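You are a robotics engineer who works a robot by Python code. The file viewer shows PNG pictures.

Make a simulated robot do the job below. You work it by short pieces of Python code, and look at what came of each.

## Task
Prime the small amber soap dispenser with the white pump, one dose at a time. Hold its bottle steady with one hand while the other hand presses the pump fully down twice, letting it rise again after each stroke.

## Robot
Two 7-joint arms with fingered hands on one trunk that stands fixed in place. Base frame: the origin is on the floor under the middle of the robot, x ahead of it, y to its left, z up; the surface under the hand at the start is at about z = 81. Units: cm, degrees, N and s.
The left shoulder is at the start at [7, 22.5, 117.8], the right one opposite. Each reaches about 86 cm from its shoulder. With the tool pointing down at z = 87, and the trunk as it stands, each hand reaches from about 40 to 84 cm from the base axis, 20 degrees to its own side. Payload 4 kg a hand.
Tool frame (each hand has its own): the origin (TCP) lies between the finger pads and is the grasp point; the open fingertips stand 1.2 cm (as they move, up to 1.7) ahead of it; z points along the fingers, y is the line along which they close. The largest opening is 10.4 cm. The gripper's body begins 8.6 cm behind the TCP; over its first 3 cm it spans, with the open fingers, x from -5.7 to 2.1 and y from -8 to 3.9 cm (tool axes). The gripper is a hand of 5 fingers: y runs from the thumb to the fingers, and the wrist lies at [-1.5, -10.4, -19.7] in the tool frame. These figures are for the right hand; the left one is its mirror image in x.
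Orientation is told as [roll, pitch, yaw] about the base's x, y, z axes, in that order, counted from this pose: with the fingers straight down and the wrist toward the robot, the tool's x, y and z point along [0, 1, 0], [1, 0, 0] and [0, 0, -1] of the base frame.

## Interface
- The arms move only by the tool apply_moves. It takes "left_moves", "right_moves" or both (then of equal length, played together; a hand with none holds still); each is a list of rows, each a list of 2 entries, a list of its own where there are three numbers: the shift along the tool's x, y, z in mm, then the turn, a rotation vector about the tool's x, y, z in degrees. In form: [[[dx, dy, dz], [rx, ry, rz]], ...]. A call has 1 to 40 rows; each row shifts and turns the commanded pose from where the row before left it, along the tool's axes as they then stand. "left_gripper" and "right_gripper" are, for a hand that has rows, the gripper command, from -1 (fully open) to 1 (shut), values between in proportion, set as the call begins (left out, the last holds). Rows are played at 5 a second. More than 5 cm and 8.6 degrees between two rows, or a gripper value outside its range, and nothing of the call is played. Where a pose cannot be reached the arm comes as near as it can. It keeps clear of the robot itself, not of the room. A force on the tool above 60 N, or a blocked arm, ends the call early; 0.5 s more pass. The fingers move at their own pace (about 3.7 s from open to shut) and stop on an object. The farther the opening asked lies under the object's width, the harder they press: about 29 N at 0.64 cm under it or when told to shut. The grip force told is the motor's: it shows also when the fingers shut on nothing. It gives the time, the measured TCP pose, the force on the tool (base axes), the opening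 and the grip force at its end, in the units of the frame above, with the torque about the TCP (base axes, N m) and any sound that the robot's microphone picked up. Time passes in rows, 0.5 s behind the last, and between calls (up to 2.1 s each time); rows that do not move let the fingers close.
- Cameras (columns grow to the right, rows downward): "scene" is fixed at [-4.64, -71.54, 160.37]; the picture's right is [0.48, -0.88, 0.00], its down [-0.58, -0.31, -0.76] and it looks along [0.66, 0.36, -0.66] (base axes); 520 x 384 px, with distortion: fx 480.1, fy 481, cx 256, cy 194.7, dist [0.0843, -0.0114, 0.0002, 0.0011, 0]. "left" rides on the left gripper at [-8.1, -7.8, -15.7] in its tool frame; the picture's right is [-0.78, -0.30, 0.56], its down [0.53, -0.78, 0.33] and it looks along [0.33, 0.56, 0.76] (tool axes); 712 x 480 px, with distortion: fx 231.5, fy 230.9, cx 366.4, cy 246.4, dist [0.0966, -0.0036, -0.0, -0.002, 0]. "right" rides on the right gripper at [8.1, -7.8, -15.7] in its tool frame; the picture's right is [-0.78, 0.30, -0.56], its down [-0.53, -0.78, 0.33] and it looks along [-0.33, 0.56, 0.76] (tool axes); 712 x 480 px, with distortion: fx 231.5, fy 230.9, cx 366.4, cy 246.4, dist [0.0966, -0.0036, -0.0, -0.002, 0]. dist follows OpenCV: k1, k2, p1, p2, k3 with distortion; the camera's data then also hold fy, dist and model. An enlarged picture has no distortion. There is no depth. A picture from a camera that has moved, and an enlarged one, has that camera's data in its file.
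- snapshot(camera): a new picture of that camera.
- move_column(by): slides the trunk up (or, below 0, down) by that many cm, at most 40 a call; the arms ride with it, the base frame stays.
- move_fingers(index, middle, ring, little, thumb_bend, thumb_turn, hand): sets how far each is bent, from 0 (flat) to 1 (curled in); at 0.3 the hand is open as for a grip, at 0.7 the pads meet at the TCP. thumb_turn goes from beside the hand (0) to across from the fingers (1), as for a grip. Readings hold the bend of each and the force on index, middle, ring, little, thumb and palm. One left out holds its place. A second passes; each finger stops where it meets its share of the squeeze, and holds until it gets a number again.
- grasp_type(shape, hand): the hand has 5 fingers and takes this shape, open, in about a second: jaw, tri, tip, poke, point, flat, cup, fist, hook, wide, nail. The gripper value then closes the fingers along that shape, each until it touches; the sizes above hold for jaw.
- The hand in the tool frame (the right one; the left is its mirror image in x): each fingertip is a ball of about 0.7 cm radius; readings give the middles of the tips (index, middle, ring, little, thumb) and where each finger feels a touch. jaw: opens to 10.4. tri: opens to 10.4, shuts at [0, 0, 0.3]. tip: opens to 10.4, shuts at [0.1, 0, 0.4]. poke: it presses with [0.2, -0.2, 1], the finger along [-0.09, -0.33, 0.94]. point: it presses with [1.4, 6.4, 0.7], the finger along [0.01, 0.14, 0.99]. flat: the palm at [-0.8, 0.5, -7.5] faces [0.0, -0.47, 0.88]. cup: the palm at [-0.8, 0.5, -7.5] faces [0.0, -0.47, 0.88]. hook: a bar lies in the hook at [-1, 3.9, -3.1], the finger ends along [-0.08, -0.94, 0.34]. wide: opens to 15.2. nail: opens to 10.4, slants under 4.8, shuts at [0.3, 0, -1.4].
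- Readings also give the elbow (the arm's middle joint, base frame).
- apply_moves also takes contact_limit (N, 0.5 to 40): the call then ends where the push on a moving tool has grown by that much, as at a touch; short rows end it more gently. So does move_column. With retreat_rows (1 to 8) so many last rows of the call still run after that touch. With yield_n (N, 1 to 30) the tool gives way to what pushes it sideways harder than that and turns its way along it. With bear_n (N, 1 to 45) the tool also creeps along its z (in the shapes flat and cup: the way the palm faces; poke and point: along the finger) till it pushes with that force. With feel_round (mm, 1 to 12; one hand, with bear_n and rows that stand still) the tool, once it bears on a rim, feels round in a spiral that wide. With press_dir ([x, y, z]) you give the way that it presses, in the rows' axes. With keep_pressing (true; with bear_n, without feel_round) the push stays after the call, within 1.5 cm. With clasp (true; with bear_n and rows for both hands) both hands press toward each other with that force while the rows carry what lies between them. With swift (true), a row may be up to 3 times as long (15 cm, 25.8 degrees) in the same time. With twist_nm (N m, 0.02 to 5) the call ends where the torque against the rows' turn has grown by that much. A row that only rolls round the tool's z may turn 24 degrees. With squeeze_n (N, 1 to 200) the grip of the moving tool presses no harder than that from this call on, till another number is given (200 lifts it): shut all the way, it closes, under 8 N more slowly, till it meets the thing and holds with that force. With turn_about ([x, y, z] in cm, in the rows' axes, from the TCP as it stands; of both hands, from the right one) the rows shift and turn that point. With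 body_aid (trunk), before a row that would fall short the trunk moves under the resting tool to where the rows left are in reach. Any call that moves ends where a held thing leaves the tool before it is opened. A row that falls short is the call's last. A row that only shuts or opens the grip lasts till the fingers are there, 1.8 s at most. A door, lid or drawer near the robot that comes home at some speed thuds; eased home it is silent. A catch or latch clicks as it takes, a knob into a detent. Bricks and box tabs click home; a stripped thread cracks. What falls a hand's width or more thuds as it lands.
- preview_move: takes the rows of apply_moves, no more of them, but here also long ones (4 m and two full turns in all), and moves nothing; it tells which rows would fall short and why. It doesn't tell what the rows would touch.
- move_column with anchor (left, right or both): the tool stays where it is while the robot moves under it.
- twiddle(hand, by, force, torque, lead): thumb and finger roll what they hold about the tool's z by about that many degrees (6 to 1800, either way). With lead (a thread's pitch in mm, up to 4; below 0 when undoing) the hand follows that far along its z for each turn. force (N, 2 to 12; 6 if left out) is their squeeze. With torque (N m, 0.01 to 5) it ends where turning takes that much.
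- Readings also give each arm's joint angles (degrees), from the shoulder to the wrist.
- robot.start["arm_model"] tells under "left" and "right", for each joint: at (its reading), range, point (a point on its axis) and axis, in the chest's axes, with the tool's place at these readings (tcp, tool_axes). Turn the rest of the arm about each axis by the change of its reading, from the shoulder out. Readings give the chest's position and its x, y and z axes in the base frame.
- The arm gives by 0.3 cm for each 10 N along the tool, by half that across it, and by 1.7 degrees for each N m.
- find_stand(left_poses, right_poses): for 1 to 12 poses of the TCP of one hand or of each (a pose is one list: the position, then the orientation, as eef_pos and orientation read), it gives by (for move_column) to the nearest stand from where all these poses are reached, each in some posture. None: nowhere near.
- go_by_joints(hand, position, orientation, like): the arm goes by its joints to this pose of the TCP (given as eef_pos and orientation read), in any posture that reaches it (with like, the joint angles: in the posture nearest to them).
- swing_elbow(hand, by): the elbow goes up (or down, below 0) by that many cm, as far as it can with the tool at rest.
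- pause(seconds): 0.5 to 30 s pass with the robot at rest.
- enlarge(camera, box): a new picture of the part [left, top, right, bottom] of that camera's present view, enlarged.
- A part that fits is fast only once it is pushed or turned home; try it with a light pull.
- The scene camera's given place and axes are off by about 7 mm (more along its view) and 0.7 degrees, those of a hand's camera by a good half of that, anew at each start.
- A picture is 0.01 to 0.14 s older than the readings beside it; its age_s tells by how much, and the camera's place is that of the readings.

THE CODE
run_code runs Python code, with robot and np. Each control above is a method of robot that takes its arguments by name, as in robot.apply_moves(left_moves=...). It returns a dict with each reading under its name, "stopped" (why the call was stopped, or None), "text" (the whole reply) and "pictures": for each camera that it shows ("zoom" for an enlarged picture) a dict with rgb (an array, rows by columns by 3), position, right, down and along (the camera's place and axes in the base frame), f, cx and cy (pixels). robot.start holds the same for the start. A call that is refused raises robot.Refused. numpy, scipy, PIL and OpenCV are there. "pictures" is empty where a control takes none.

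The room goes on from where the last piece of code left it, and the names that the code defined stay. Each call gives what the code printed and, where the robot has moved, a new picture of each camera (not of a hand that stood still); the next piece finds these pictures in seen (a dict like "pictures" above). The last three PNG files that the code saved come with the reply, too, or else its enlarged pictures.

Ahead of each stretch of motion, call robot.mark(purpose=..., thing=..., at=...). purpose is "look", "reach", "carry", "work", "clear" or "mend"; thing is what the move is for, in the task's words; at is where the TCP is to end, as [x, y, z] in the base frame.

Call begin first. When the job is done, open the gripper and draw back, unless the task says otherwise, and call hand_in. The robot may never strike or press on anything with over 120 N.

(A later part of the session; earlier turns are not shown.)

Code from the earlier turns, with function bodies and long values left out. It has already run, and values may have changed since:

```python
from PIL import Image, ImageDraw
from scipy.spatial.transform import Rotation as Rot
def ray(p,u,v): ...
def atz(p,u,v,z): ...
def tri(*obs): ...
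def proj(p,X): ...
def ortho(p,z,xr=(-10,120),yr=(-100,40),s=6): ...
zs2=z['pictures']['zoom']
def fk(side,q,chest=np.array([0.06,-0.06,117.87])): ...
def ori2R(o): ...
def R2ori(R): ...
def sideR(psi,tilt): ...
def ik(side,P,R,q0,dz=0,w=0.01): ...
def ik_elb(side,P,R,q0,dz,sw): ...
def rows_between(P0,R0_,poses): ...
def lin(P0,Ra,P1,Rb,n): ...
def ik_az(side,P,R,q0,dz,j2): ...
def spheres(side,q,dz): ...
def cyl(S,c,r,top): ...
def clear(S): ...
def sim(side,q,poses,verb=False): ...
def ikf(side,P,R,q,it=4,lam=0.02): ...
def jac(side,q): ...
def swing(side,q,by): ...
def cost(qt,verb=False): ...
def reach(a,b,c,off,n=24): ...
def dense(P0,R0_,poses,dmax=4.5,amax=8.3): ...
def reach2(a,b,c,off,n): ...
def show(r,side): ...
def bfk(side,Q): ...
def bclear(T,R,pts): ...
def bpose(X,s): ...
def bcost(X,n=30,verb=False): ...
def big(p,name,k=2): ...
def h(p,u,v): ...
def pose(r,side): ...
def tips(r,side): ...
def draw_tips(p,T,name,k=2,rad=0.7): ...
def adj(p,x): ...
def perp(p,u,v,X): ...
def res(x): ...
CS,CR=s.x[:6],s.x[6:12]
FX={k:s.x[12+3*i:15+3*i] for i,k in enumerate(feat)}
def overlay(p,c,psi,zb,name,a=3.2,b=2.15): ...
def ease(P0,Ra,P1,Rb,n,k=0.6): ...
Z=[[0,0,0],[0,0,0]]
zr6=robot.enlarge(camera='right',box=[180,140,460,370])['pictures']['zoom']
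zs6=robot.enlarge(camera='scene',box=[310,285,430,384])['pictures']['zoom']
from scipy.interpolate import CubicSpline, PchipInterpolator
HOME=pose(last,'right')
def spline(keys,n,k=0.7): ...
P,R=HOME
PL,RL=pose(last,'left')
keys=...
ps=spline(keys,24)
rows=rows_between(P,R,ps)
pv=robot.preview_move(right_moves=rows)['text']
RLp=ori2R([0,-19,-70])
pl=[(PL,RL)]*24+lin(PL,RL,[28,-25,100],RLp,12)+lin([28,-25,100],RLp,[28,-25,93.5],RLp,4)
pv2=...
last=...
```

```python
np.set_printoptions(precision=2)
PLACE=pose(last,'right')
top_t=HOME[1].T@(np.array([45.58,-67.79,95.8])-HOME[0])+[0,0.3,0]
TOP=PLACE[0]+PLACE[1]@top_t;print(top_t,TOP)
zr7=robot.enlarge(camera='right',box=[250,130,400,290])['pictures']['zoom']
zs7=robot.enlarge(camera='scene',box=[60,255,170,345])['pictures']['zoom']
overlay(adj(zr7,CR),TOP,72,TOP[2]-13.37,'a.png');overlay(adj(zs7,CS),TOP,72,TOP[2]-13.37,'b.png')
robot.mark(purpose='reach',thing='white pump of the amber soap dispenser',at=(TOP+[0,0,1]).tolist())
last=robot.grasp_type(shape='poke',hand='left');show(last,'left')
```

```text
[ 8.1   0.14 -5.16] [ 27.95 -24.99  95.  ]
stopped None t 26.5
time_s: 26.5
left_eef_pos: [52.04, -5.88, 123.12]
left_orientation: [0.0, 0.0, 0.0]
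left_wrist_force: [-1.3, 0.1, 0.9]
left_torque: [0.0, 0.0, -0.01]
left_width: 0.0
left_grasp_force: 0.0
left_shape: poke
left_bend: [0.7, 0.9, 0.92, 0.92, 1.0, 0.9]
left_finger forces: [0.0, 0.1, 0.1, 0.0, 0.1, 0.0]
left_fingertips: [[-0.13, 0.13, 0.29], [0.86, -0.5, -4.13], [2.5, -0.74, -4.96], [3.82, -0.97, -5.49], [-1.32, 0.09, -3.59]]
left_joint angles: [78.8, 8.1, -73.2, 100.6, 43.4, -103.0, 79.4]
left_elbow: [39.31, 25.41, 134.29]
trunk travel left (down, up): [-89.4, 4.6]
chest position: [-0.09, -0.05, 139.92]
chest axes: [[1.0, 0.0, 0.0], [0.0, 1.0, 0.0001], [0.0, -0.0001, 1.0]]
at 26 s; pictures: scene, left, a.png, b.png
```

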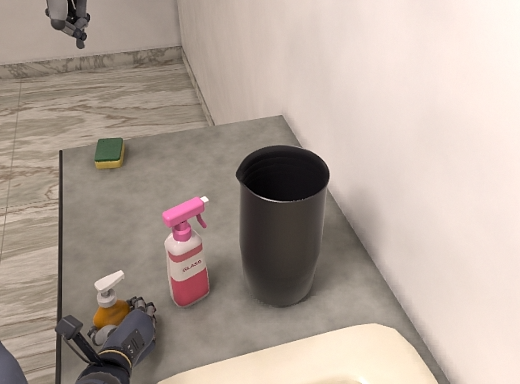

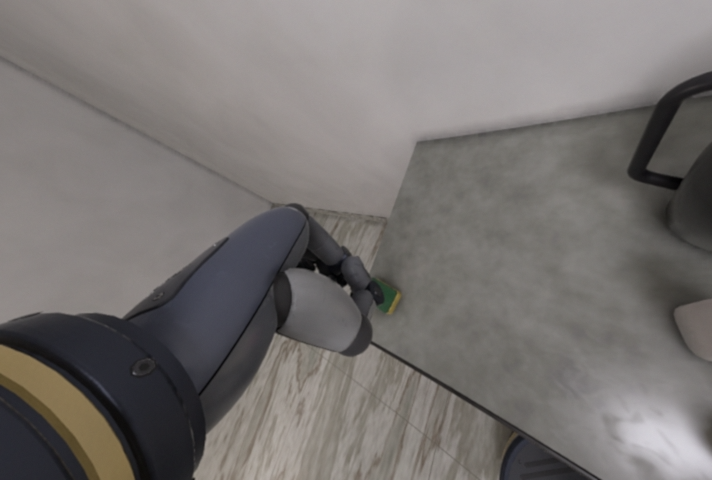

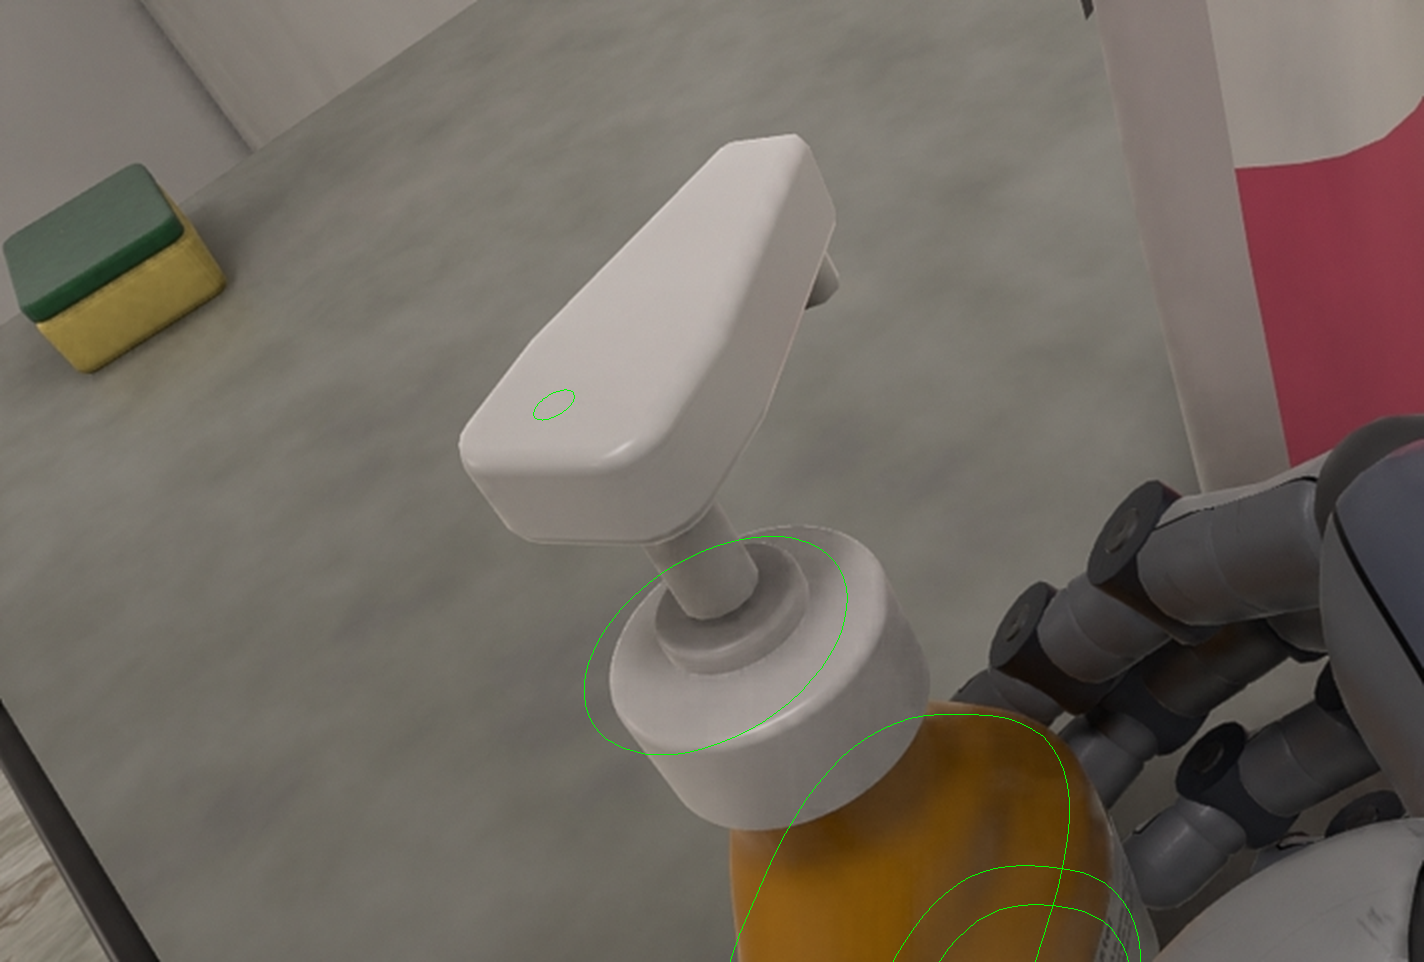

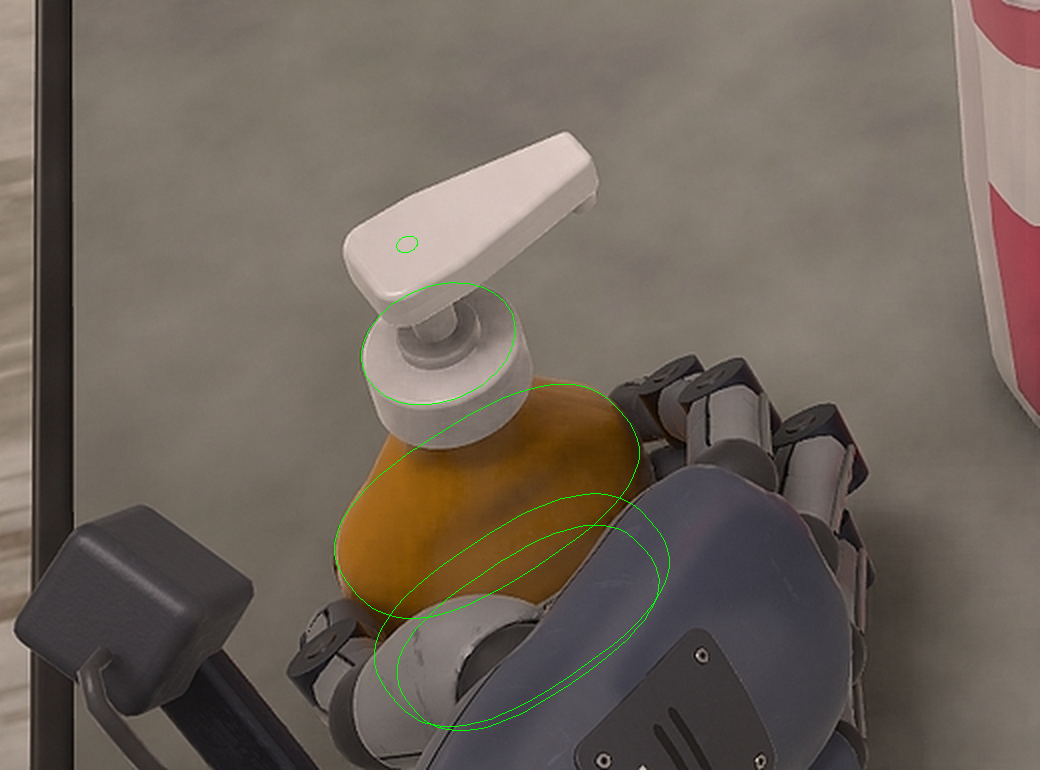

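```python
TOP=np.array([28.1,-25.15,95.0]);RLp=ori2R([0,-19,-70]);tipL=np.array(last['left_fingertips'][0])
Ph=TOP+[0,0,2.1]-RLp@tipL
PL,RL=pose(last,'left');LSTART=(PL.copy(),RL.copy())
def bez(Ps,Ra,Rb,n,k=0.7,lead=0.5):
    Ps=np.array(Ps,float);rv=Rot.from_matrix(Ra.T@Rb).as_rotvec();out=[]
    for t in np.arange(1,n+1)/n:
        s=(1-k)*t+k*(3*t*t-2*t**3);Q=Ps.copy()
        while len(Q)>1:Q=Q[:-1]*(1-s)+Q[1:]*s
        out.append((Q[0],Ra@Rot.from_rotvec(rv*(s+lead*s*(1-s))).as_matrix()))
    return out
pl=bez([PL,[40,-13,118],Ph+[0,0,11],Ph],RL,RLp,18);rows=rows_between(PL,RL,pl)
print(max(np.linalg.norm(r[0]) for r in rows),max(np.linalg.norm(r[1]) for r in rows),sim('left',np.array(last['left_joint angles']),pl))
pv=robot.preview_move(left_moves=rows)['text'];print(pv)
if pv.startswith('every'):
    robot.mark(purpose='reach',thing='white pump of the amber soap dispenser',at=Ph.tolist())
    last=robot.apply_moves(left_moves=rows);show(last,'both')
    print(tips(last,'left')[0])
    zr8=robot.enlarge(camera='right',box=[220,120,390,290])['pictures']['zoom']
    zs8=robot.enlarge(camera='scene',box=[55,245,165,335])['pictures']['zoom']
    zl8=robot.enlarge(camera='left',box=[330,240,490,380])['pictures']['zoom']
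```

```text
33.95654240003949 6.0190626695406895 (array([  53.93,   -1.46, -110.98,   98.59,   -0.6 ,  -43.92,   67.67]), np.float64(0.0), array([16.59,  3.1 , 47.94, 41.24, 10.69]))
every row is in reach
left fingertips at the last pose, as now bent (base frame): [[28.1, -25.4, 96.9], [28.4, -23.1, 101.1], [29.8, -22.0, 101.7], [30.9, -21.2, 102.1], [26.6, -24.3, 100.6]]
stopped None t 30.6
time_s: 30.6
left_eef_pos: [28.18, -25.01, 97.18]
left_orientation: [-0.1, -19.2, -69.9]
left_wrist_force: [-0.6, -0.7, 0.1]
left_torque: [0.01, 0.04, -0.03]
left_width: 0.0
left_grasp_force: 0.1
left_shape: poke
left_bend: [0.71, 0.93, 0.95, 0.96, 1.0, 1.0]
left_finger forces: [0.0, 0.0, 0.0, 0.1, 0.0, 0.0]
left_fingertips: [[-0.23, 0.08, 0.26], [0.91, -0.4, -4.65], [2.48, -0.79, -5.53], [3.76, -0.76, -6.15], [-0.61, -0.28, -4.15]]
left_joint angles: [50.2, -0.6, -108.2, 97.4, -0.7, -43.1, 63.1]
left_elbow: [31.89, 20.45, 118.22]
right_eef_pos: [27.69, -25.4, 85.41]
right_orientation: [54.9, -0.1, -18.1]
right_wrist_force: [0.1, -0.2, 0.8]
right_torque: [0.03, 0.05, 0.02]
right_width: 5.64
right_grasp_force: 15.4
right_shape: jaw
right_bend: [0.47, 0.46, 0.52, 0.51, 0.51, 1.0]
right_finger forces: [7.8, 5.3, 0.7, 0.0, 13.5, 0.0]
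right_fingertips: [[0.56, 3.79, 0.39], [-1.01, 3.88, 0.35], [-2.84, 3.01, 0.02], [-4.38, 3.41, -1.18], [-0.02, -3.61, 0.31]]
right_touch: [[0.55, 3.24, 0.44], [-1.06, 3.3, 0.51], [-2.55, 2.81, 0.46], -, [-0.02, -3.1, 0.27]]
right_joint angles: [-28.1, 54.6, -38.9, 91.6, 48.3, 27.5, 52.6]
right_elbow: [-0.91, -48.69, 121.35]
left joints allow a turn about the tool's z of: [60.0, -40.0]
trunk travel left (down, up): [-89.4, 4.6]
chest position: [-0.07, 0.03, 139.88]
chest axes: [[1.0, 0.0, 0.0], [0.0, 1.0, 0.0], [0.0, 0.0, 1.0]]
[ 28.02 -25.24  96.96]
at 31 s; pictures: scene, left, 071_zoom.png, 072_zoom.png, 073_zoom.png
```

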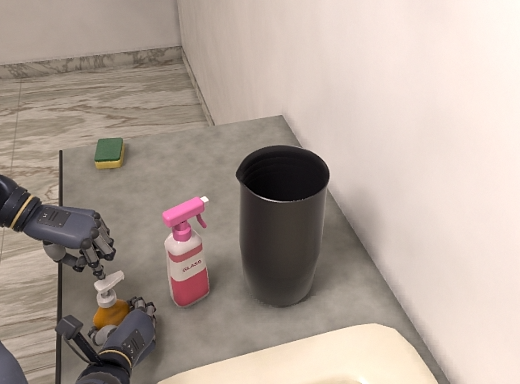

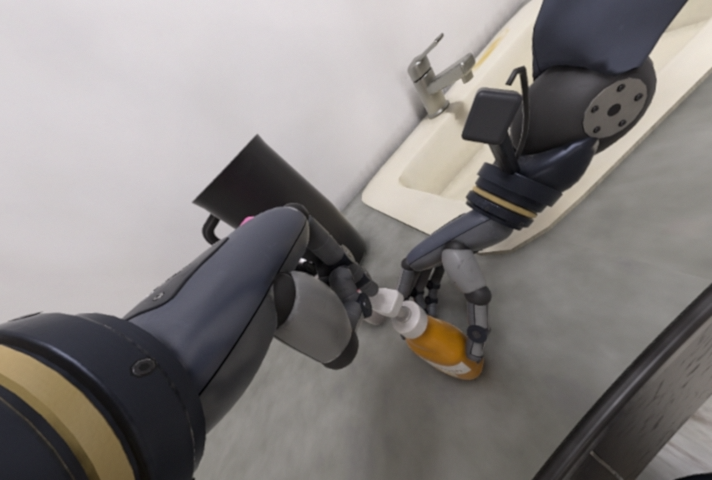

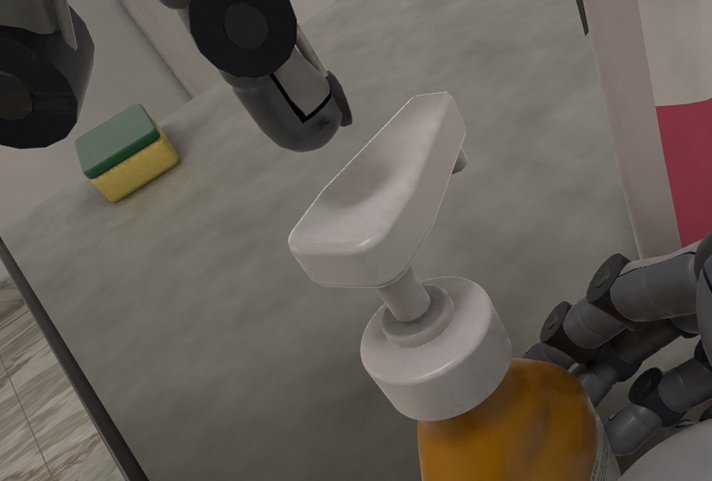

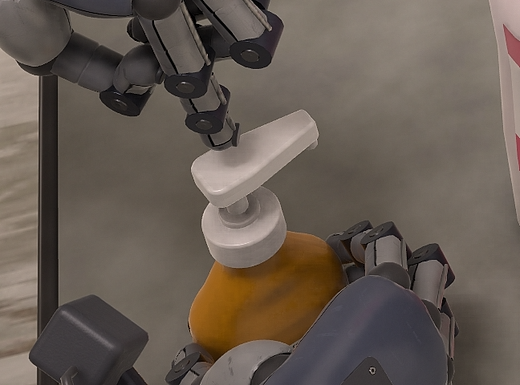

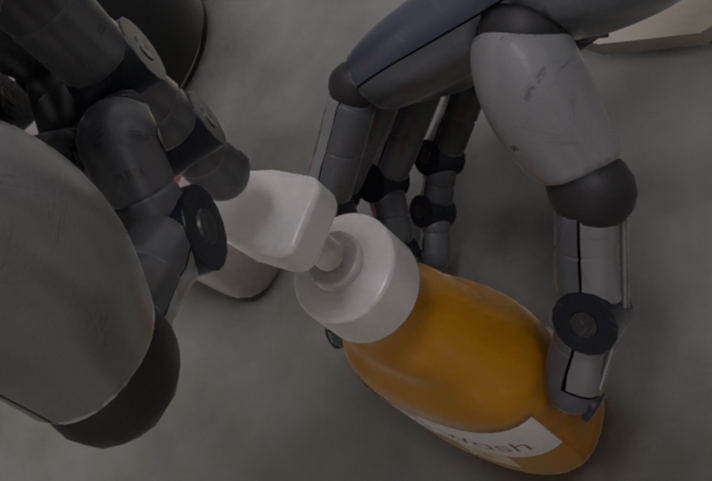

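```python
print('tip',tri((adj(zr8,CR),300,112),(adj(zs8,CS),219,133),(zl8,222,172)),'stem',tri((adj(zr8,CR),410,305),(adj(zs8,CS),237,206),(zl8,330,254)))
PL,RL=pose(last,'left');HOV=PL.copy()
def vert(R,steps): return [[(R.T@np.array([0,0,s])).tolist(),[0,0,0]] for s in steps]
robot.mark(purpose='work',thing='white pump: first stroke fully down',at=(PL-[0,0,3.1]).tolist())
last=robot.apply_moves(left_moves=vert(RL,[-3]+[-4]*5+[-3]*2+[-1.5]*10),contact_limit=25);show(last,'both')
print(tips(last,'left')[0])
zr9=robot.enlarge(camera='right',box=[220,120,390,290])['pictures']['zoom']
zs9=robot.enlarge(camera='scene',box=[55,245,165,335])['pictures']['zoom']
zl9=robot.enlarge(camera='left',box=[330,240,490,380])['pictures']['zoom']
```

```text
tip (array([ 28.07, -25.34,  96.79]), [0.18, 0.17, 0.05]) stem (array([ 27.88, -25.22,  92.36]), [0.15, 0.13, 0.05])
stopped stopped in row 17 (left hand): the force on the tool changed by as much as was asked; the commanded pose now lies on the row's line, as far along as the tool got t 34.5
time_s: 34.5
left_eef_pos: [28.12, -25.41, 95.06]
left_orientation: [-0.4, -21.0, -70.0]
left_wrist_force: [2.2, -1.3, 9.9]
left_torque: [-0.09, 0.01, 0.04]
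left_width: 0.0
left_grasp_force: 0.1
left_shape: poke
left_bend: [0.71, 0.93, 0.95, 0.96, 1.0, 1.0]
left_finger forces: [9.6, 0.0, 0.0, 0.0, 0.0, 0.0]
left_fingertips: [[-0.21, -0.05, 0.27], [0.91, -0.4, -4.65], [2.48, -0.79, -5.53], [3.76, -0.76, -6.15], [-0.61, -0.28, -4.15]]
left_touch: [[-0.48, 0.14, 1.11], -, -, -, -]
left_joint angles: [45.9, -0.1, -107.3, 93.3, -5.7, -38.6, 63.1]
left_elbow: [30.17, 20.31, 116.5]
right_eef_pos: [27.59, -25.37, 85.33]
right_orientation: [54.9, -0.2, -18.1]
right_wrist_force: [-0.8, 0.9, -0.7]
right_torque: [-0.04, -0.13, 0.03]
right_width: 5.6
right_grasp_force: 15.3
right_shape: jaw
right_bend: [0.47, 0.46, 0.52, 0.51, 0.52, 1.0]
right_finger forces: [8.1, 4.9, 1.1, 0.0, 14.3, 0.0]
right_fingertips: [[0.56, 3.79, 0.39], [-1.09, 3.73, 0.2], [-2.66, 3.08, 0.04], [-4.38, 3.41, -1.18], [-0.02, -3.61, 0.31]]
right_touch: [[0.46, 3.27, 0.38], [-1.11, 3.35, 0.37], [-2.37, 2.93, 0.51], -, [-0.02, -3.12, 0.35]]
right_joint angles: [-28.1, 54.7, -39.0, 91.5, 48.2, 27.8, 52.6]
right_elbow: [-0.91, -48.69, 121.35]
left joints allow a turn about the tool's z of: [60.0, -40.0]
trunk travel left (down, up): [-89.4, 4.6]
chest position: [-0.1, 0.08, 139.87]
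chest axes: [[1.0, 0.0, 0.0002], [0.0, 1.0, -0.0003], [-0.0002, 0.0003, 1.0]]
stopped in row 17 (left hand): the force on the tool changed by as much as was asked; the commanded pose now lies on the row's line, as far along as the tool got
[ 27.94 -25.53  94.79]
at 34 s; pictures: scene, left, 076_zoom.png, 077_zoom.png, 078_zoom.png
```

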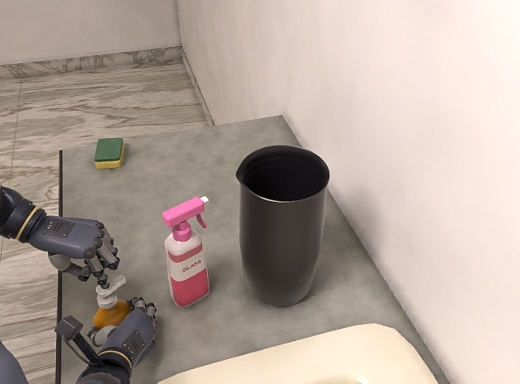

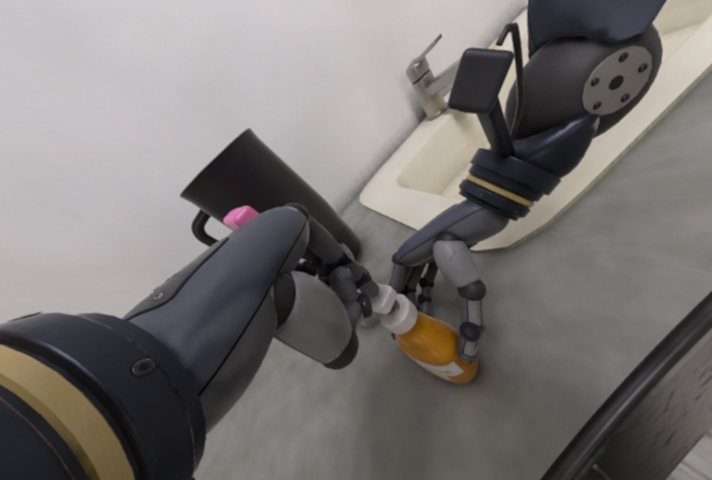

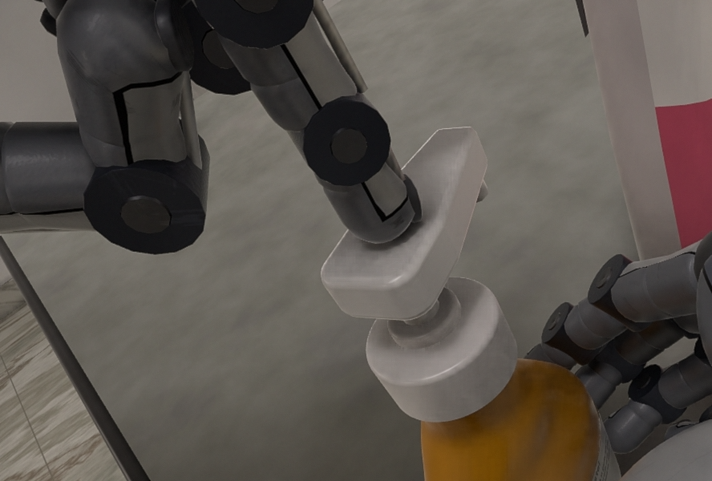

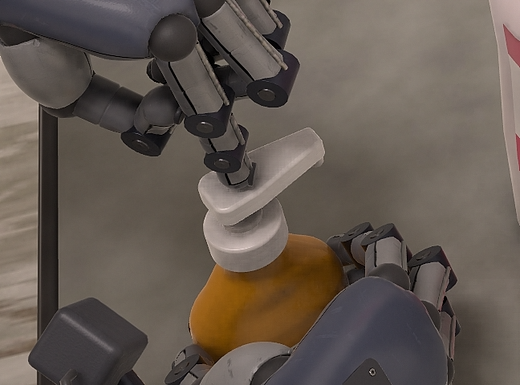

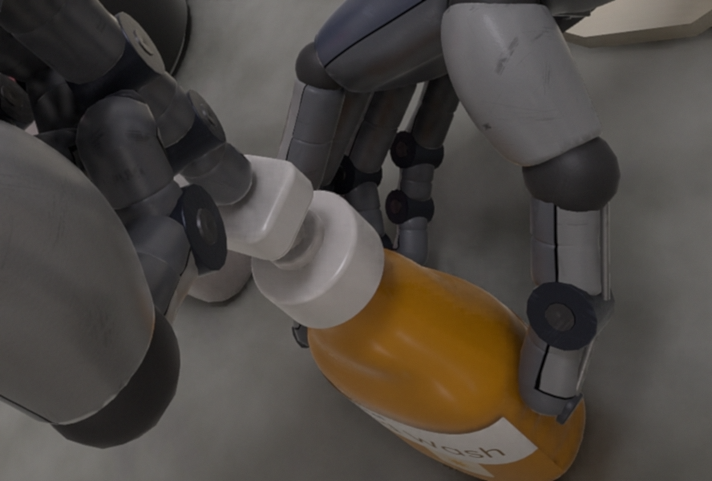

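```python
press1=last
robot.mark(purpose='work',thing='white pump: let it rise after the first stroke',at=(HOV-[0,0,0.4]).tolist())
last=robot.apply_moves(left_moves=vert(RL,[-0+3,5,6,5,4]));show(last,'both')
print(tips(last,'left')[0])
zr10=robot.enlarge(camera='right',box=[220,120,390,290])['pictures']['zoom']
def head_drop(p,u,v,ref=(zr8,290,241)):
    X=atz(adj(ref[0],CR),ref[1],ref[2],94.9)
    dd=np.linspace(-0.3,2.5,281);uv=proj(adj(p,CR),X-np.outer(dd,[0,0,1]));e=np.linalg.norm(uv-[u,v],axis=1);return round(dd[e.argmin()],2),round(e.min(),1)
print(head_drop(zr9,322,273))
```

```text
stopped None t 36.0
time_s: 36.0
left_eef_pos: [28.1, -25.24, 96.82]
left_orientation: [-0.4, -20.4, -70.0]
left_wrist_force: [-0.5, -0.4, -0.1]
left_torque: [0.0, 0.01, -0.03]
left_width: 0.0
left_grasp_force: 0.1
left_shape: poke
left_bend: [0.71, 0.93, 0.95, 0.96, 1.0, 1.0]
left_finger forces: [0.0, 0.1, 0.1, 0.0, 0.0, 0.0]
left_fingertips: [[-0.21, -0.05, 0.27], [0.91, -0.4, -4.65], [2.48, -0.79, -5.53], [3.76, -0.76, -6.15], [-0.61, -0.28, -4.15]]
left_joint angles: [47.9, 0.2, -106.8, 96.5, -2.7, -41.2, 61.9]
left_elbow: [31.44, 20.47, 117.34]
right_eef_pos: [27.77, -25.53, 85.37]
right_orientation: [54.9, -0.1, -18.1]
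right_wrist_force: [0.4, -0.1, -1.1]
right_torque: [-0.03, 0.0, -0.01]
right_width: 5.63
right_grasp_force: 14.8
right_shape: jaw
right_bend: [0.47, 0.47, 0.52, 0.51, 0.53, 1.0]
right_finger forces: [7.9, 4.7, 1.5, 0.1, 13.4, 0.0]
right_fingertips: [[0.49, 3.69, 0.4], [-1.09, 3.73, 0.2], [-2.66, 3.08, 0.04], [-4.38, 3.41, -1.18], [-0.02, -3.61, 0.31]]
right_touch: [[0.47, 3.29, 0.4], [-1.1, 3.35, 0.38], [-2.37, 2.92, 0.49], -, [0.07, -3.13, 0.29]]
right_joint angles: [-28.1, 54.7, -38.9, 91.5, 48.3, 27.6, 52.7]
right_elbow: [-0.96, -48.66, 121.73]
left joints allow a turn about the tool's z of: [60.0, -40.0]
trunk travel left (down, up): [-89.4, 4.6]
chest position: [-0.05, -0.0, 139.88]
chest axes: [[1.0, -0.0001, -0.0001], [0.0001, 1.0, 0.0003], [0.0001, -0.0003, 1.0]]
[ 27.92 -25.36  96.55]
(np.float64(0.98), np.float64(9.6))
at 36 s; pictures: scene, left, 081_zoom.png
```

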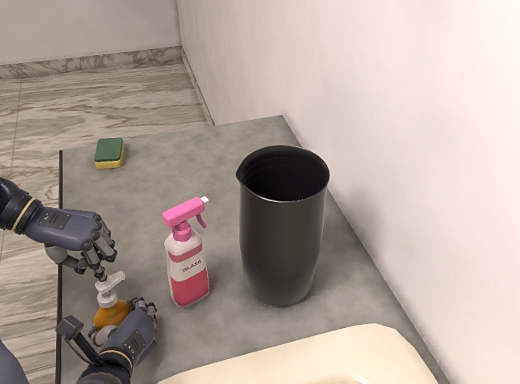

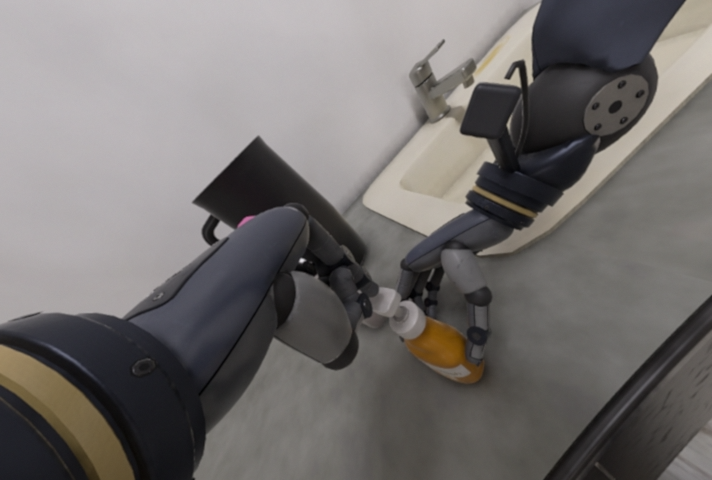

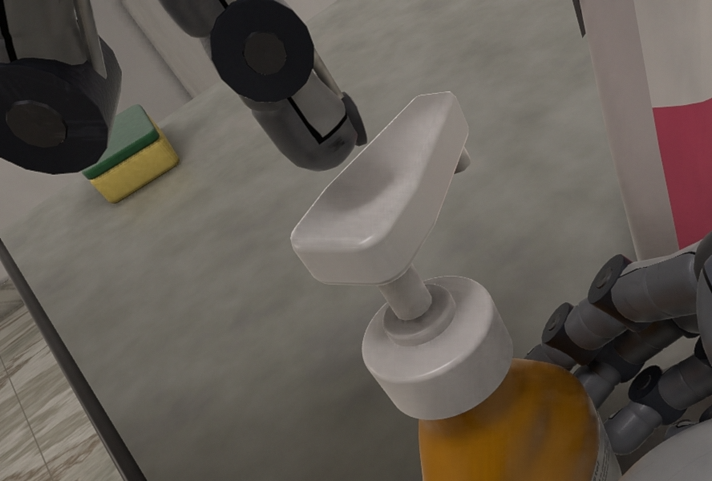

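```python
PL,RL=pose(last,'left')
robot.mark(purpose='work',thing='white pump: second stroke fully down',at=[PL[0],PL[1],94.5])
last=robot.apply_moves(left_moves=vert(RL,[-3,-4,-4,-4,-4,-4,-3,-3,-2,-1.5,-1]),contact_limit=38)
def brief(r): print(r['stopped'],r['left_eef_pos'],r['left_orientation'],r['left_wrist_force'],r['left_finger forces'],tips(r,'left')[0],r['right_eef_pos'],r['right_wrist_force'],r['right_finger forces'],[l for l in r['text'].split('\n') if 'sound' in l or 'heard' in l])
brief(last);pa=last
zr11=robot.enlarge(camera='right',box=[220,120,390,290])['pictures']['zoom']
if last['stopped'] is None and last['left_wrist_force'][2]<26:
    last=robot.apply_moves(left_moves=vert(RL,[-2,-2,-1]));brief(last);pb=last
    zr12=robot.enlarge(camera='right',box=[220,120,390,290])['pictures']['zoom']
    zl12=robot.enlarge(camera='left',box=[330,240,490,380])['pictures']['zoom']
```

```text
None [27.92, -25.55, 94.44] [-0.6, -21.4, -70.2] [-1.2, 3.1, 19.1] [18.9, 0.0, 0.0, 0.0, 0.1, 0.1] [ 27.82 -25.93  94.14] [27.59, -25.59, 85.45] [0.6, -4.4, -0.3] [9.1, 5.4, 1.0, 0.0, 13.6, 0.0] []
None [27.75, -25.61, 94.53] [-0.7, -21.7, -70.3] [-0.7, 2.4, 25.2] [25.7, 0.0, 0.0, 0.1, 0.0, 0.0] [ 27.73 -26.17  94.34] [27.56, -25.59, 85.46] [1.3, -3.7, 0.1] [9.0, 5.5, 1.0, 0.1, 13.8, 0.0] []
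at 39 s; pictures: scene, left, 084_zoom.png, 086_zoom.png, 087_zoom.png
```

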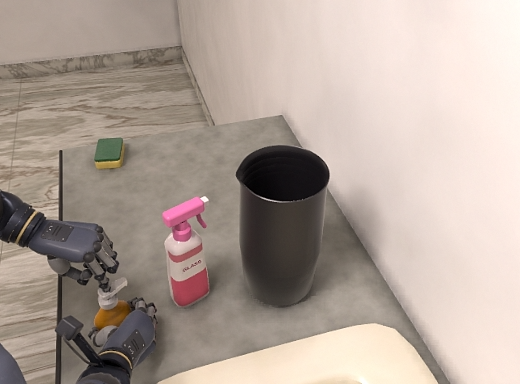

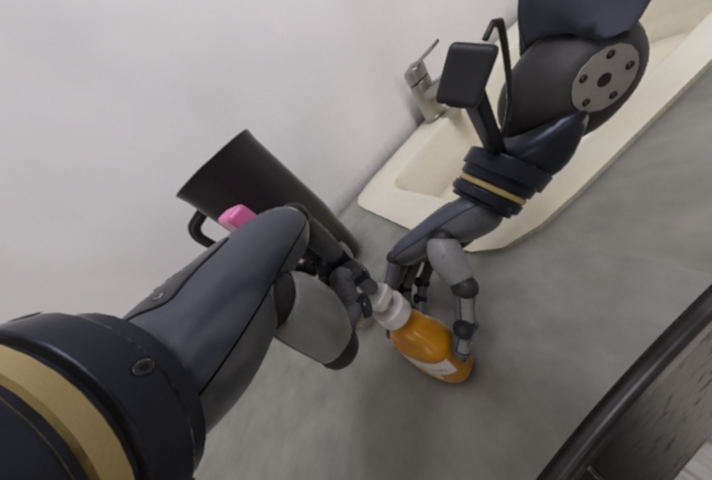

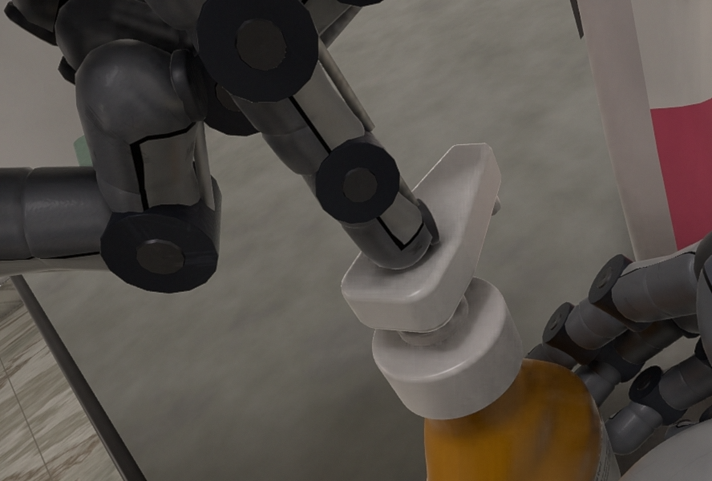

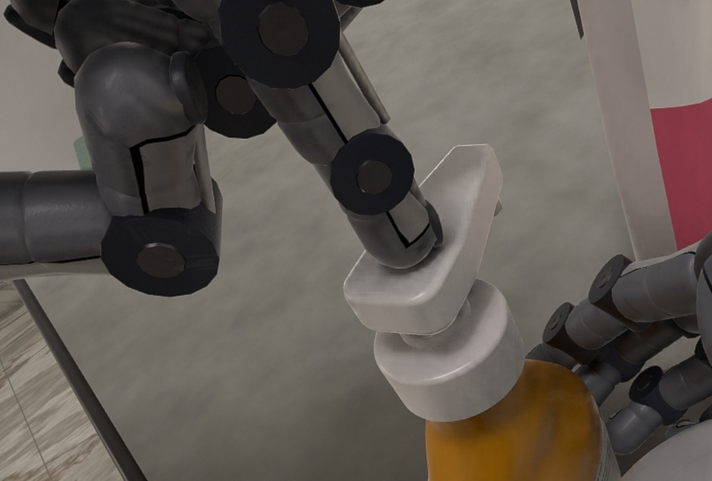

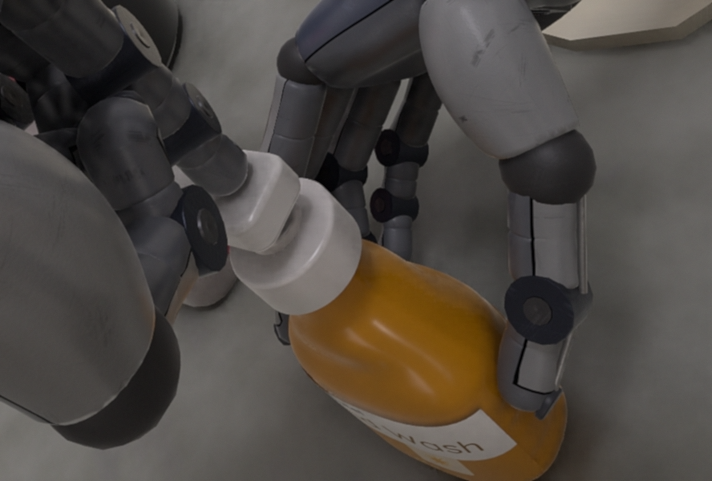

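```python
print(head_drop(zr11,342,285),head_drop(zr12,344,288))
Pc=PL-[0,0,3.85];Pend=np.array([36,-8,112.])
Pu=Pc+[0,0,3.6]
pl=[(Pc+[0,0,z],RL) for z in (0.4,1.0,1.7,2.5,3.6)]+bez([Pu,Pu+[0,0,9],Pend-[3,7,1],Pend],RL,RL,12,k=0.5)
rows=rows_between(Pc,RL,pl)
pv=robot.preview_move(left_moves=rows)['text'];print(pv.split('\n')[0])
robot.mark(purpose='clear',thing='white pump: let it rise after the second stroke',at=Pend.tolist())
last=robot.apply_moves(left_moves=rows);show(last,'both')
zr13=robot.enlarge(camera='right',box=[220,120,390,290])['pictures']['zoom']
zs13=robot.enlarge(camera='scene',box=[55,245,195,355])['pictures']['zoom']
```

```text
(np.float64(1.32), np.float64(21.4)) (np.float64(1.4), np.float64(20.1))
every row is in reach
stopped None t 43.0
time_s: 43.0
left_eef_pos: [35.9, -8.04, 112.1]
left_orientation: [-0.4, -20.4, -70.0]
left_wrist_force: [0.3, 0.4, 0.5]
left_torque: [-0.02, 0.03, -0.01]
left_width: 0.0
left_grasp_force: 0.0
left_shape: poke
left_bend: [0.71, 0.93, 0.95, 0.96, 1.0, 1.0]
left_finger forces: [0.1, 0.0, 0.0, 0.0, 0.0, 0.1]
left_fingertips: [[-0.29, -0.06, 0.31], [0.91, -0.4, -4.65], [2.48, -0.79, -5.53], [3.76, -0.76, -6.15], [-0.61, -0.28, -4.15]]
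left_joint angles: [74.9, 32.7, -103.0, 128.5, 23.2, -36.0, 54.2]
left_elbow: [34.81, 38.71, 132.2]
right_eef_pos: [27.59, -25.49, 85.48]
right_orientation: [55.0, -0.2, -18.0]
right_wrist_force: [0.6, 0.2, -0.7]
right_torque: [0.02, -0.01, 0.0]
right_width: 5.75
right_grasp_force: 14.9
right_shape: jaw
right_bend: [0.46, 0.46, 0.52, 0.51, 0.51, 1.0]
right_finger forces: [8.0, 5.4, 0.6, 0.0, 14.0, 0.0]
right_fingertips: [[0.68, 3.8, 0.4], [-0.99, 3.88, 0.43], [-2.74, 3.16, -0.05], [-4.38, 3.41, -1.18], [0.03, -3.43, 0.29]]
right_touch: [[0.68, 3.36, 0.44], [-1.15, 3.27, 0.39], [-2.55, 2.89, 0.58], -, [-0.02, -2.97, 0.28]]
right_joint angles: [-27.8, 54.6, -39.2, 91.2, 48.1, 27.8, 52.9]
right_elbow: [-1.01, -48.78, 121.28]
left joints allow a turn about the tool's z of: [130.0, -80.0]
trunk travel left (down, up): [-89.4, 4.6]
chest position: [0.05, -0.01, 139.97]
chest axes: [[1.0, 0.0, -0.0001], [0.0, 1.0, -0.0002], [0.0001, 0.0002, 1.0]]
at 43 s; pictures: scene, left, 091_zoom.png, 092_zoom.png
```

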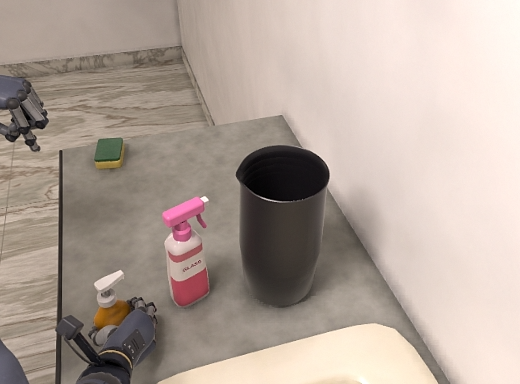

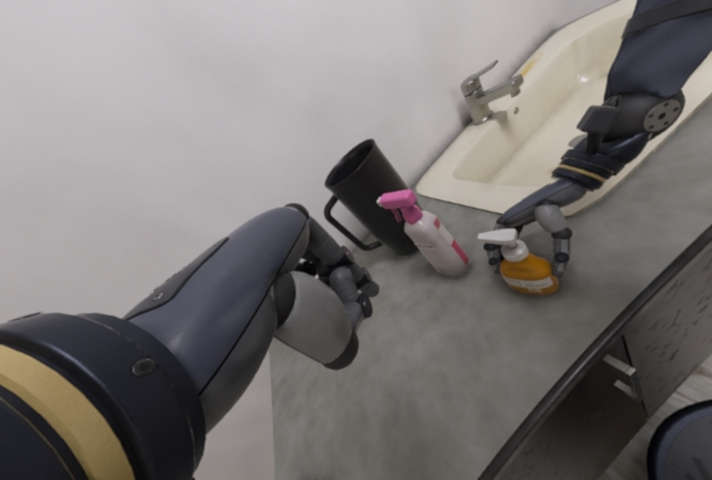

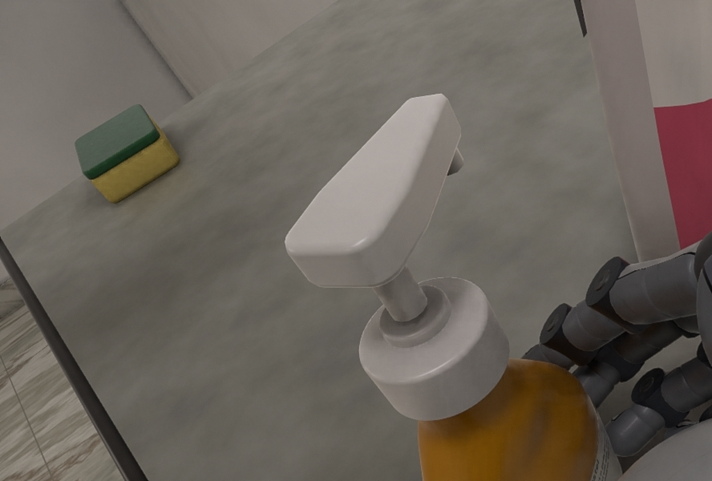

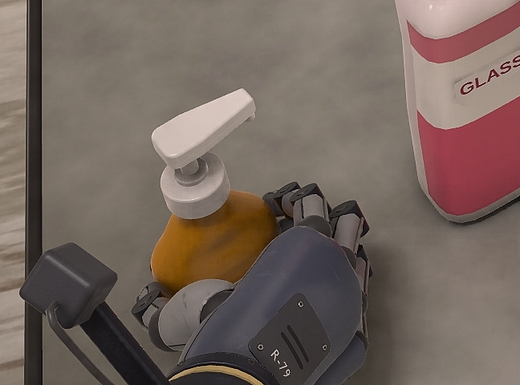

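```python
P,R=pose(last,'right');Hm=HOME[0]-HOME[1][:,1]*0.2
keys=[list(P)+[72],[27.3,-26.6,88.5,71],[26.8,-33,90,59],[27.8,-41,90.5,41],[31,-50,90.5,17],[37,-60,90.5,-8],[44.2,-66.8,89.0,-31],list(Hm+[0,0,1.1])+[-32.4]]
ps=spline(keys,24);rows=rows_between(P,R,ps)
Pb=Hm-HOME[1][:,2]*13
pv=robot.preview_move(right_moves=rows_between(P,R,ps+[(Hm,HOME[1])]+lin(Hm,HOME[1],Pb,HOME[1],6)))['text'];print(pv)
print(sim('right',np.array(last['right_joint angles']),ps))
if pv.startswith('every'):
    robot.mark(purpose='carry',thing='amber soap dispenser, back to its place on the sink rim',at=Hm.tolist())
    last=robot.apply_moves(right_moves=rows);show(last,'right')
    P1,R1_=pose(last,'right')
    if last['stopped'] is None and abs(last['right_width']-5.7)<0.3 and np.linalg.norm((P1-Hm)[:2])<0.6:
        last=robot.apply_moves(right_moves=vert(R1_,[-1.5]*15),contact_limit=2.5);show(last,'right')
        zs14=robot.enlarge(camera='scene',box=[310,285,430,384])['pictures']['zoom']
```

```text
every row is in reach
right fingertips at the last pose, as now bent (base frame): [[34.8, -65.4, 93.8], [34.0, -64.9, 92.4], [33.2, -63.6, 91.2], [31.5, -62.8, 90.7], [38.3, -59.0, 93.4]]
(array([  3.91,  37.54, -11.5 ,  57.35, 148.56,  54.41,  -6.32]), np.float64(0.01), array([ 3.26,  3.22, 11.89,  5.98, -0.42]))
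stopped None t 48.3
time_s: 48.3
right_eef_pos: [45.25, -67.64, 87.18]
right_orientation: [55.1, 0.2, -122.4]
right_wrist_force: [0.3, -0.6, -1.8]
right_torque: [0.02, 0.03, 0.0]
right_width: 5.75
right_grasp_force: 15.3
right_shape: jaw
right_bend: [0.46, 0.46, 0.52, 0.51, 0.51, 1.0]
right_finger forces: [8.5, 4.6, 0.9, 0.0, 13.5, 0.0]
right_fingertips: [[0.56, 3.75, 0.48], [-0.99, 3.88, 0.43], [-2.67, 3.13, 0.11], [-4.38, 3.41, -1.18], [0.11, -3.52, 0.3]]
right_touch: [[0.56, 3.3, 0.39], [-1.1, 3.28, 0.43], [-2.38, 2.77, 0.56], -, [0.12, -3.09, 0.27]]
right_joint angles: [4.2, 35.2, -7.8, 55.7, 145.4, 52.4, -7.7]
right_elbow: [10.92, -41.14, 113.13]
right joints allow a turn about the tool's z of: [180.0, -100.0]
trunk travel left (down, up): [-89.4, 4.6]
chest position: [0.03, -0.13, 139.92]
chest axes: [[1.0, 0.0, -0.0001], [0.0, 1.0, 0.0003], [0.0001, -0.0003, 1.0]]
stopped stopped in row 8 (right hand): the force on the tool changed by as much as was asked; the commanded pose now lies on the row's line, as far along as the tool got t 50.4
time_s: 50.4
right_eef_pos: [45.31, -67.54, 86.14]
right_orientation: [55.0, 0.2, -122.4]
right_wrist_force: [0.5, 0.7, -1.2]
right_torque: [0.0, 0.03, 0.02]
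right_width: 5.76
right_grasp_force: 15.1
right_shape: jaw
right_bend: [0.46, 0.46, 0.52, 0.51, 0.5, 1.0]
right_finger forces: [8.0, 4.8, 1.3, 0.0, 13.6, 0.1]
right_fingertips: [[0.56, 3.75, 0.48], [-0.99, 3.88, 0.43], [-2.67, 3.13, 0.11], [-4.38, 3.41, -1.18], [-0.02, -3.53, 0.28]]
right_touch: [[0.52, 3.33, 0.42], [-1.14, 3.34, 0.36], [-2.51, 2.97, 0.29], -, [-0.06, -2.98, 0.3]]
right_joint angles: [5.6, 34.3, -8.2, 52.4, 143.6, 50.9, -6.1]
right_elbow: [11.69, -40.95, 112.66]
right joints allow a turn about the tool's z of: [170.0, -80.0]
trunk travel left (down, up): [-89.5, 4.5]
chest position: [0.05, -0.12, 139.91]
chest axes: [[1.0, 0.0, -0.0003], [0.0, 1.0, 0.0003], [0.0003, -0.0003, 1.0]]
stopped in row 8 (right hand): the force on the tool changed by as much as was asked; the commanded pose now lies on the row's line, as far along as the tool got
at 50 s; pictures: scene, right, 097_zoom.png
```

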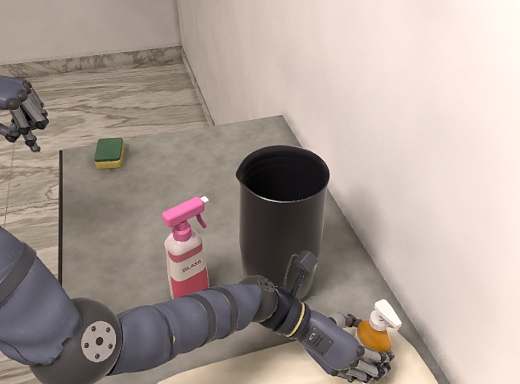

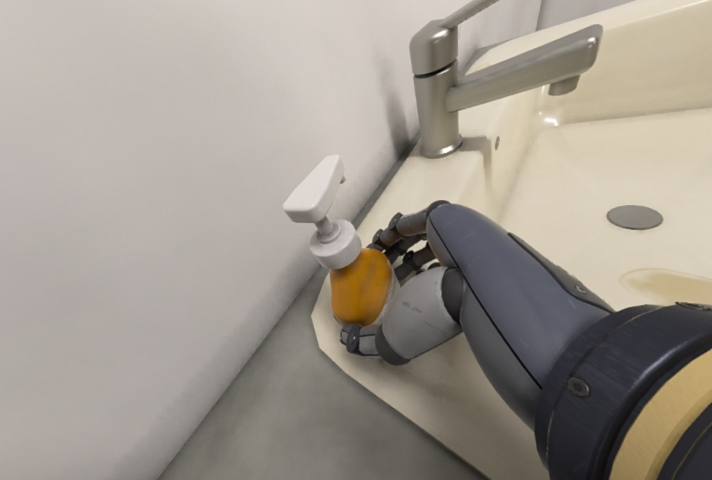

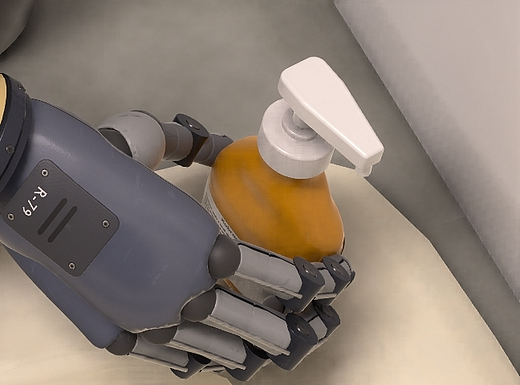

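```python
P,R=pose(last,'right');Pa=P-R[:,2]*9;Pe=np.array([29,-57,99.])
keys=[list(P)+[-32.4],list(P-R[:,2]*4.5)+[-32.4],list(Pa)+[-32.4],list(Pe)+[-30]]
ps=spline(keys,14);rows=rows_between(P,R,ps)
pv=robot.preview_move(right_moves=rows)['text'];print(pv.split('\n')[0]);s_=sim('right',np.array(last['right_joint angles']),ps);print(s_)
if pv.startswith('every') and s_[2][1]>4:
    robot.mark(purpose='clear',thing='amber soap dispenser',at=Pe.tolist())
    last=robot.apply_moves(right_moves=[Z],right_gripper=-1);print(last['right_width'],last['right_finger forces'])
    if last['right_width']>9:
        last=robot.apply_moves(right_moves=rows);show(last,'right')
        zs15=robot.enlarge(camera='scene',box=[340,295,415,372])['pictures']['zoom']
        Image.fromarray(np.hstack([zs2['rgb'],zs15['rgb']])).save('a.png')
```

```text
every row is in reach
(array([-44.09,  37.89,   9.84, 116.8 , 149.93,  75.49, -11.18]), np.float64(0.0), array([ 3.35,  7.84, 11.91,  6.52, -0.37]))
10.29 [0.1, 0.0, 0.0, 0.0, 0.1, 0.0]
stopped None t 55.1
time_s: 55.1
right_eef_pos: [28.96, -57.12, 99.26]
right_orientation: [54.8, 0.0, -120.0]
right_wrist_force: [-0.5, 0.0, -0.6]
right_torque: [-0.02, 0.0, 0.02]
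right_width: 10.29
right_grasp_force: 0.0
right_shape: jaw
right_bend: [0.31, 0.3, 0.29, 0.3, 0.3, 0.97]
right_finger forces: [0.1, 0.1, 0.1, 0.0, 0.0, 0.0]
right_fingertips: [[0.59, 5.69, 0.27], [-1.11, 5.94, 0.32], [-2.68, 5.99, 0.11], [-4.31, 5.69, -1.9], [-0.03, -5.98, 0.12]]
right_joint angles: [-44.0, 38.5, 9.3, 116.6, 150.2, 75.9, -10.6]
right_elbow: [-9.46, -42.98, 119.97]
right joints allow a turn about the tool's z of: [20.0, -280.0]
trunk travel left (down, up): [-89.5, 4.5]
chest position: [-0.01, -0.09, 139.91]
chest axes: [[1.0, 0.0, 0.0001], [0.0, 1.0, 0.0001], [-0.0001, -0.0001, 1.0]]
at 55 s; pictures: scene, right, a.png
```

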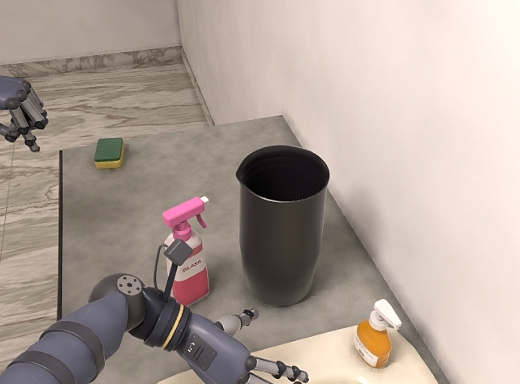

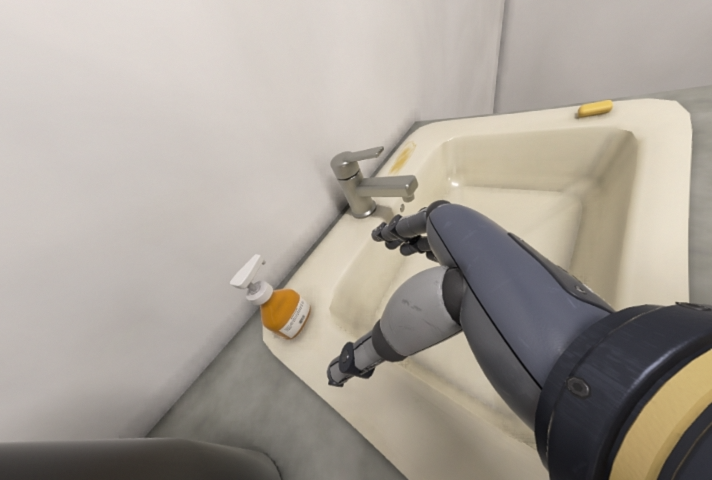

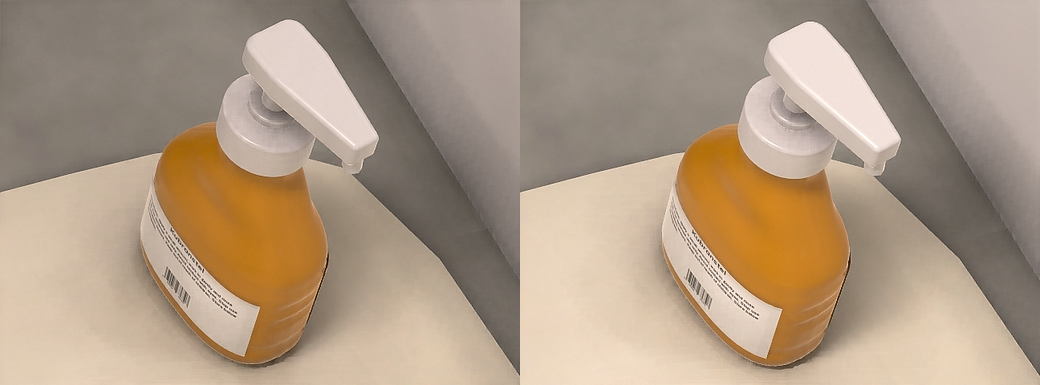

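```python
robot.mark(purpose='clear',thing='amber soap dispenser',at=list(last['left_eef_pos']))
last=robot.grasp_type(shape='jaw',hand='left');print(last['stopped'],last['left_width'],last['left_finger forces'])
```

```text
None 9.6 [0.0, 0.0, 0.0, 0.0, 0.0, 0.0]
at 56 s; pictures: scene, left
```

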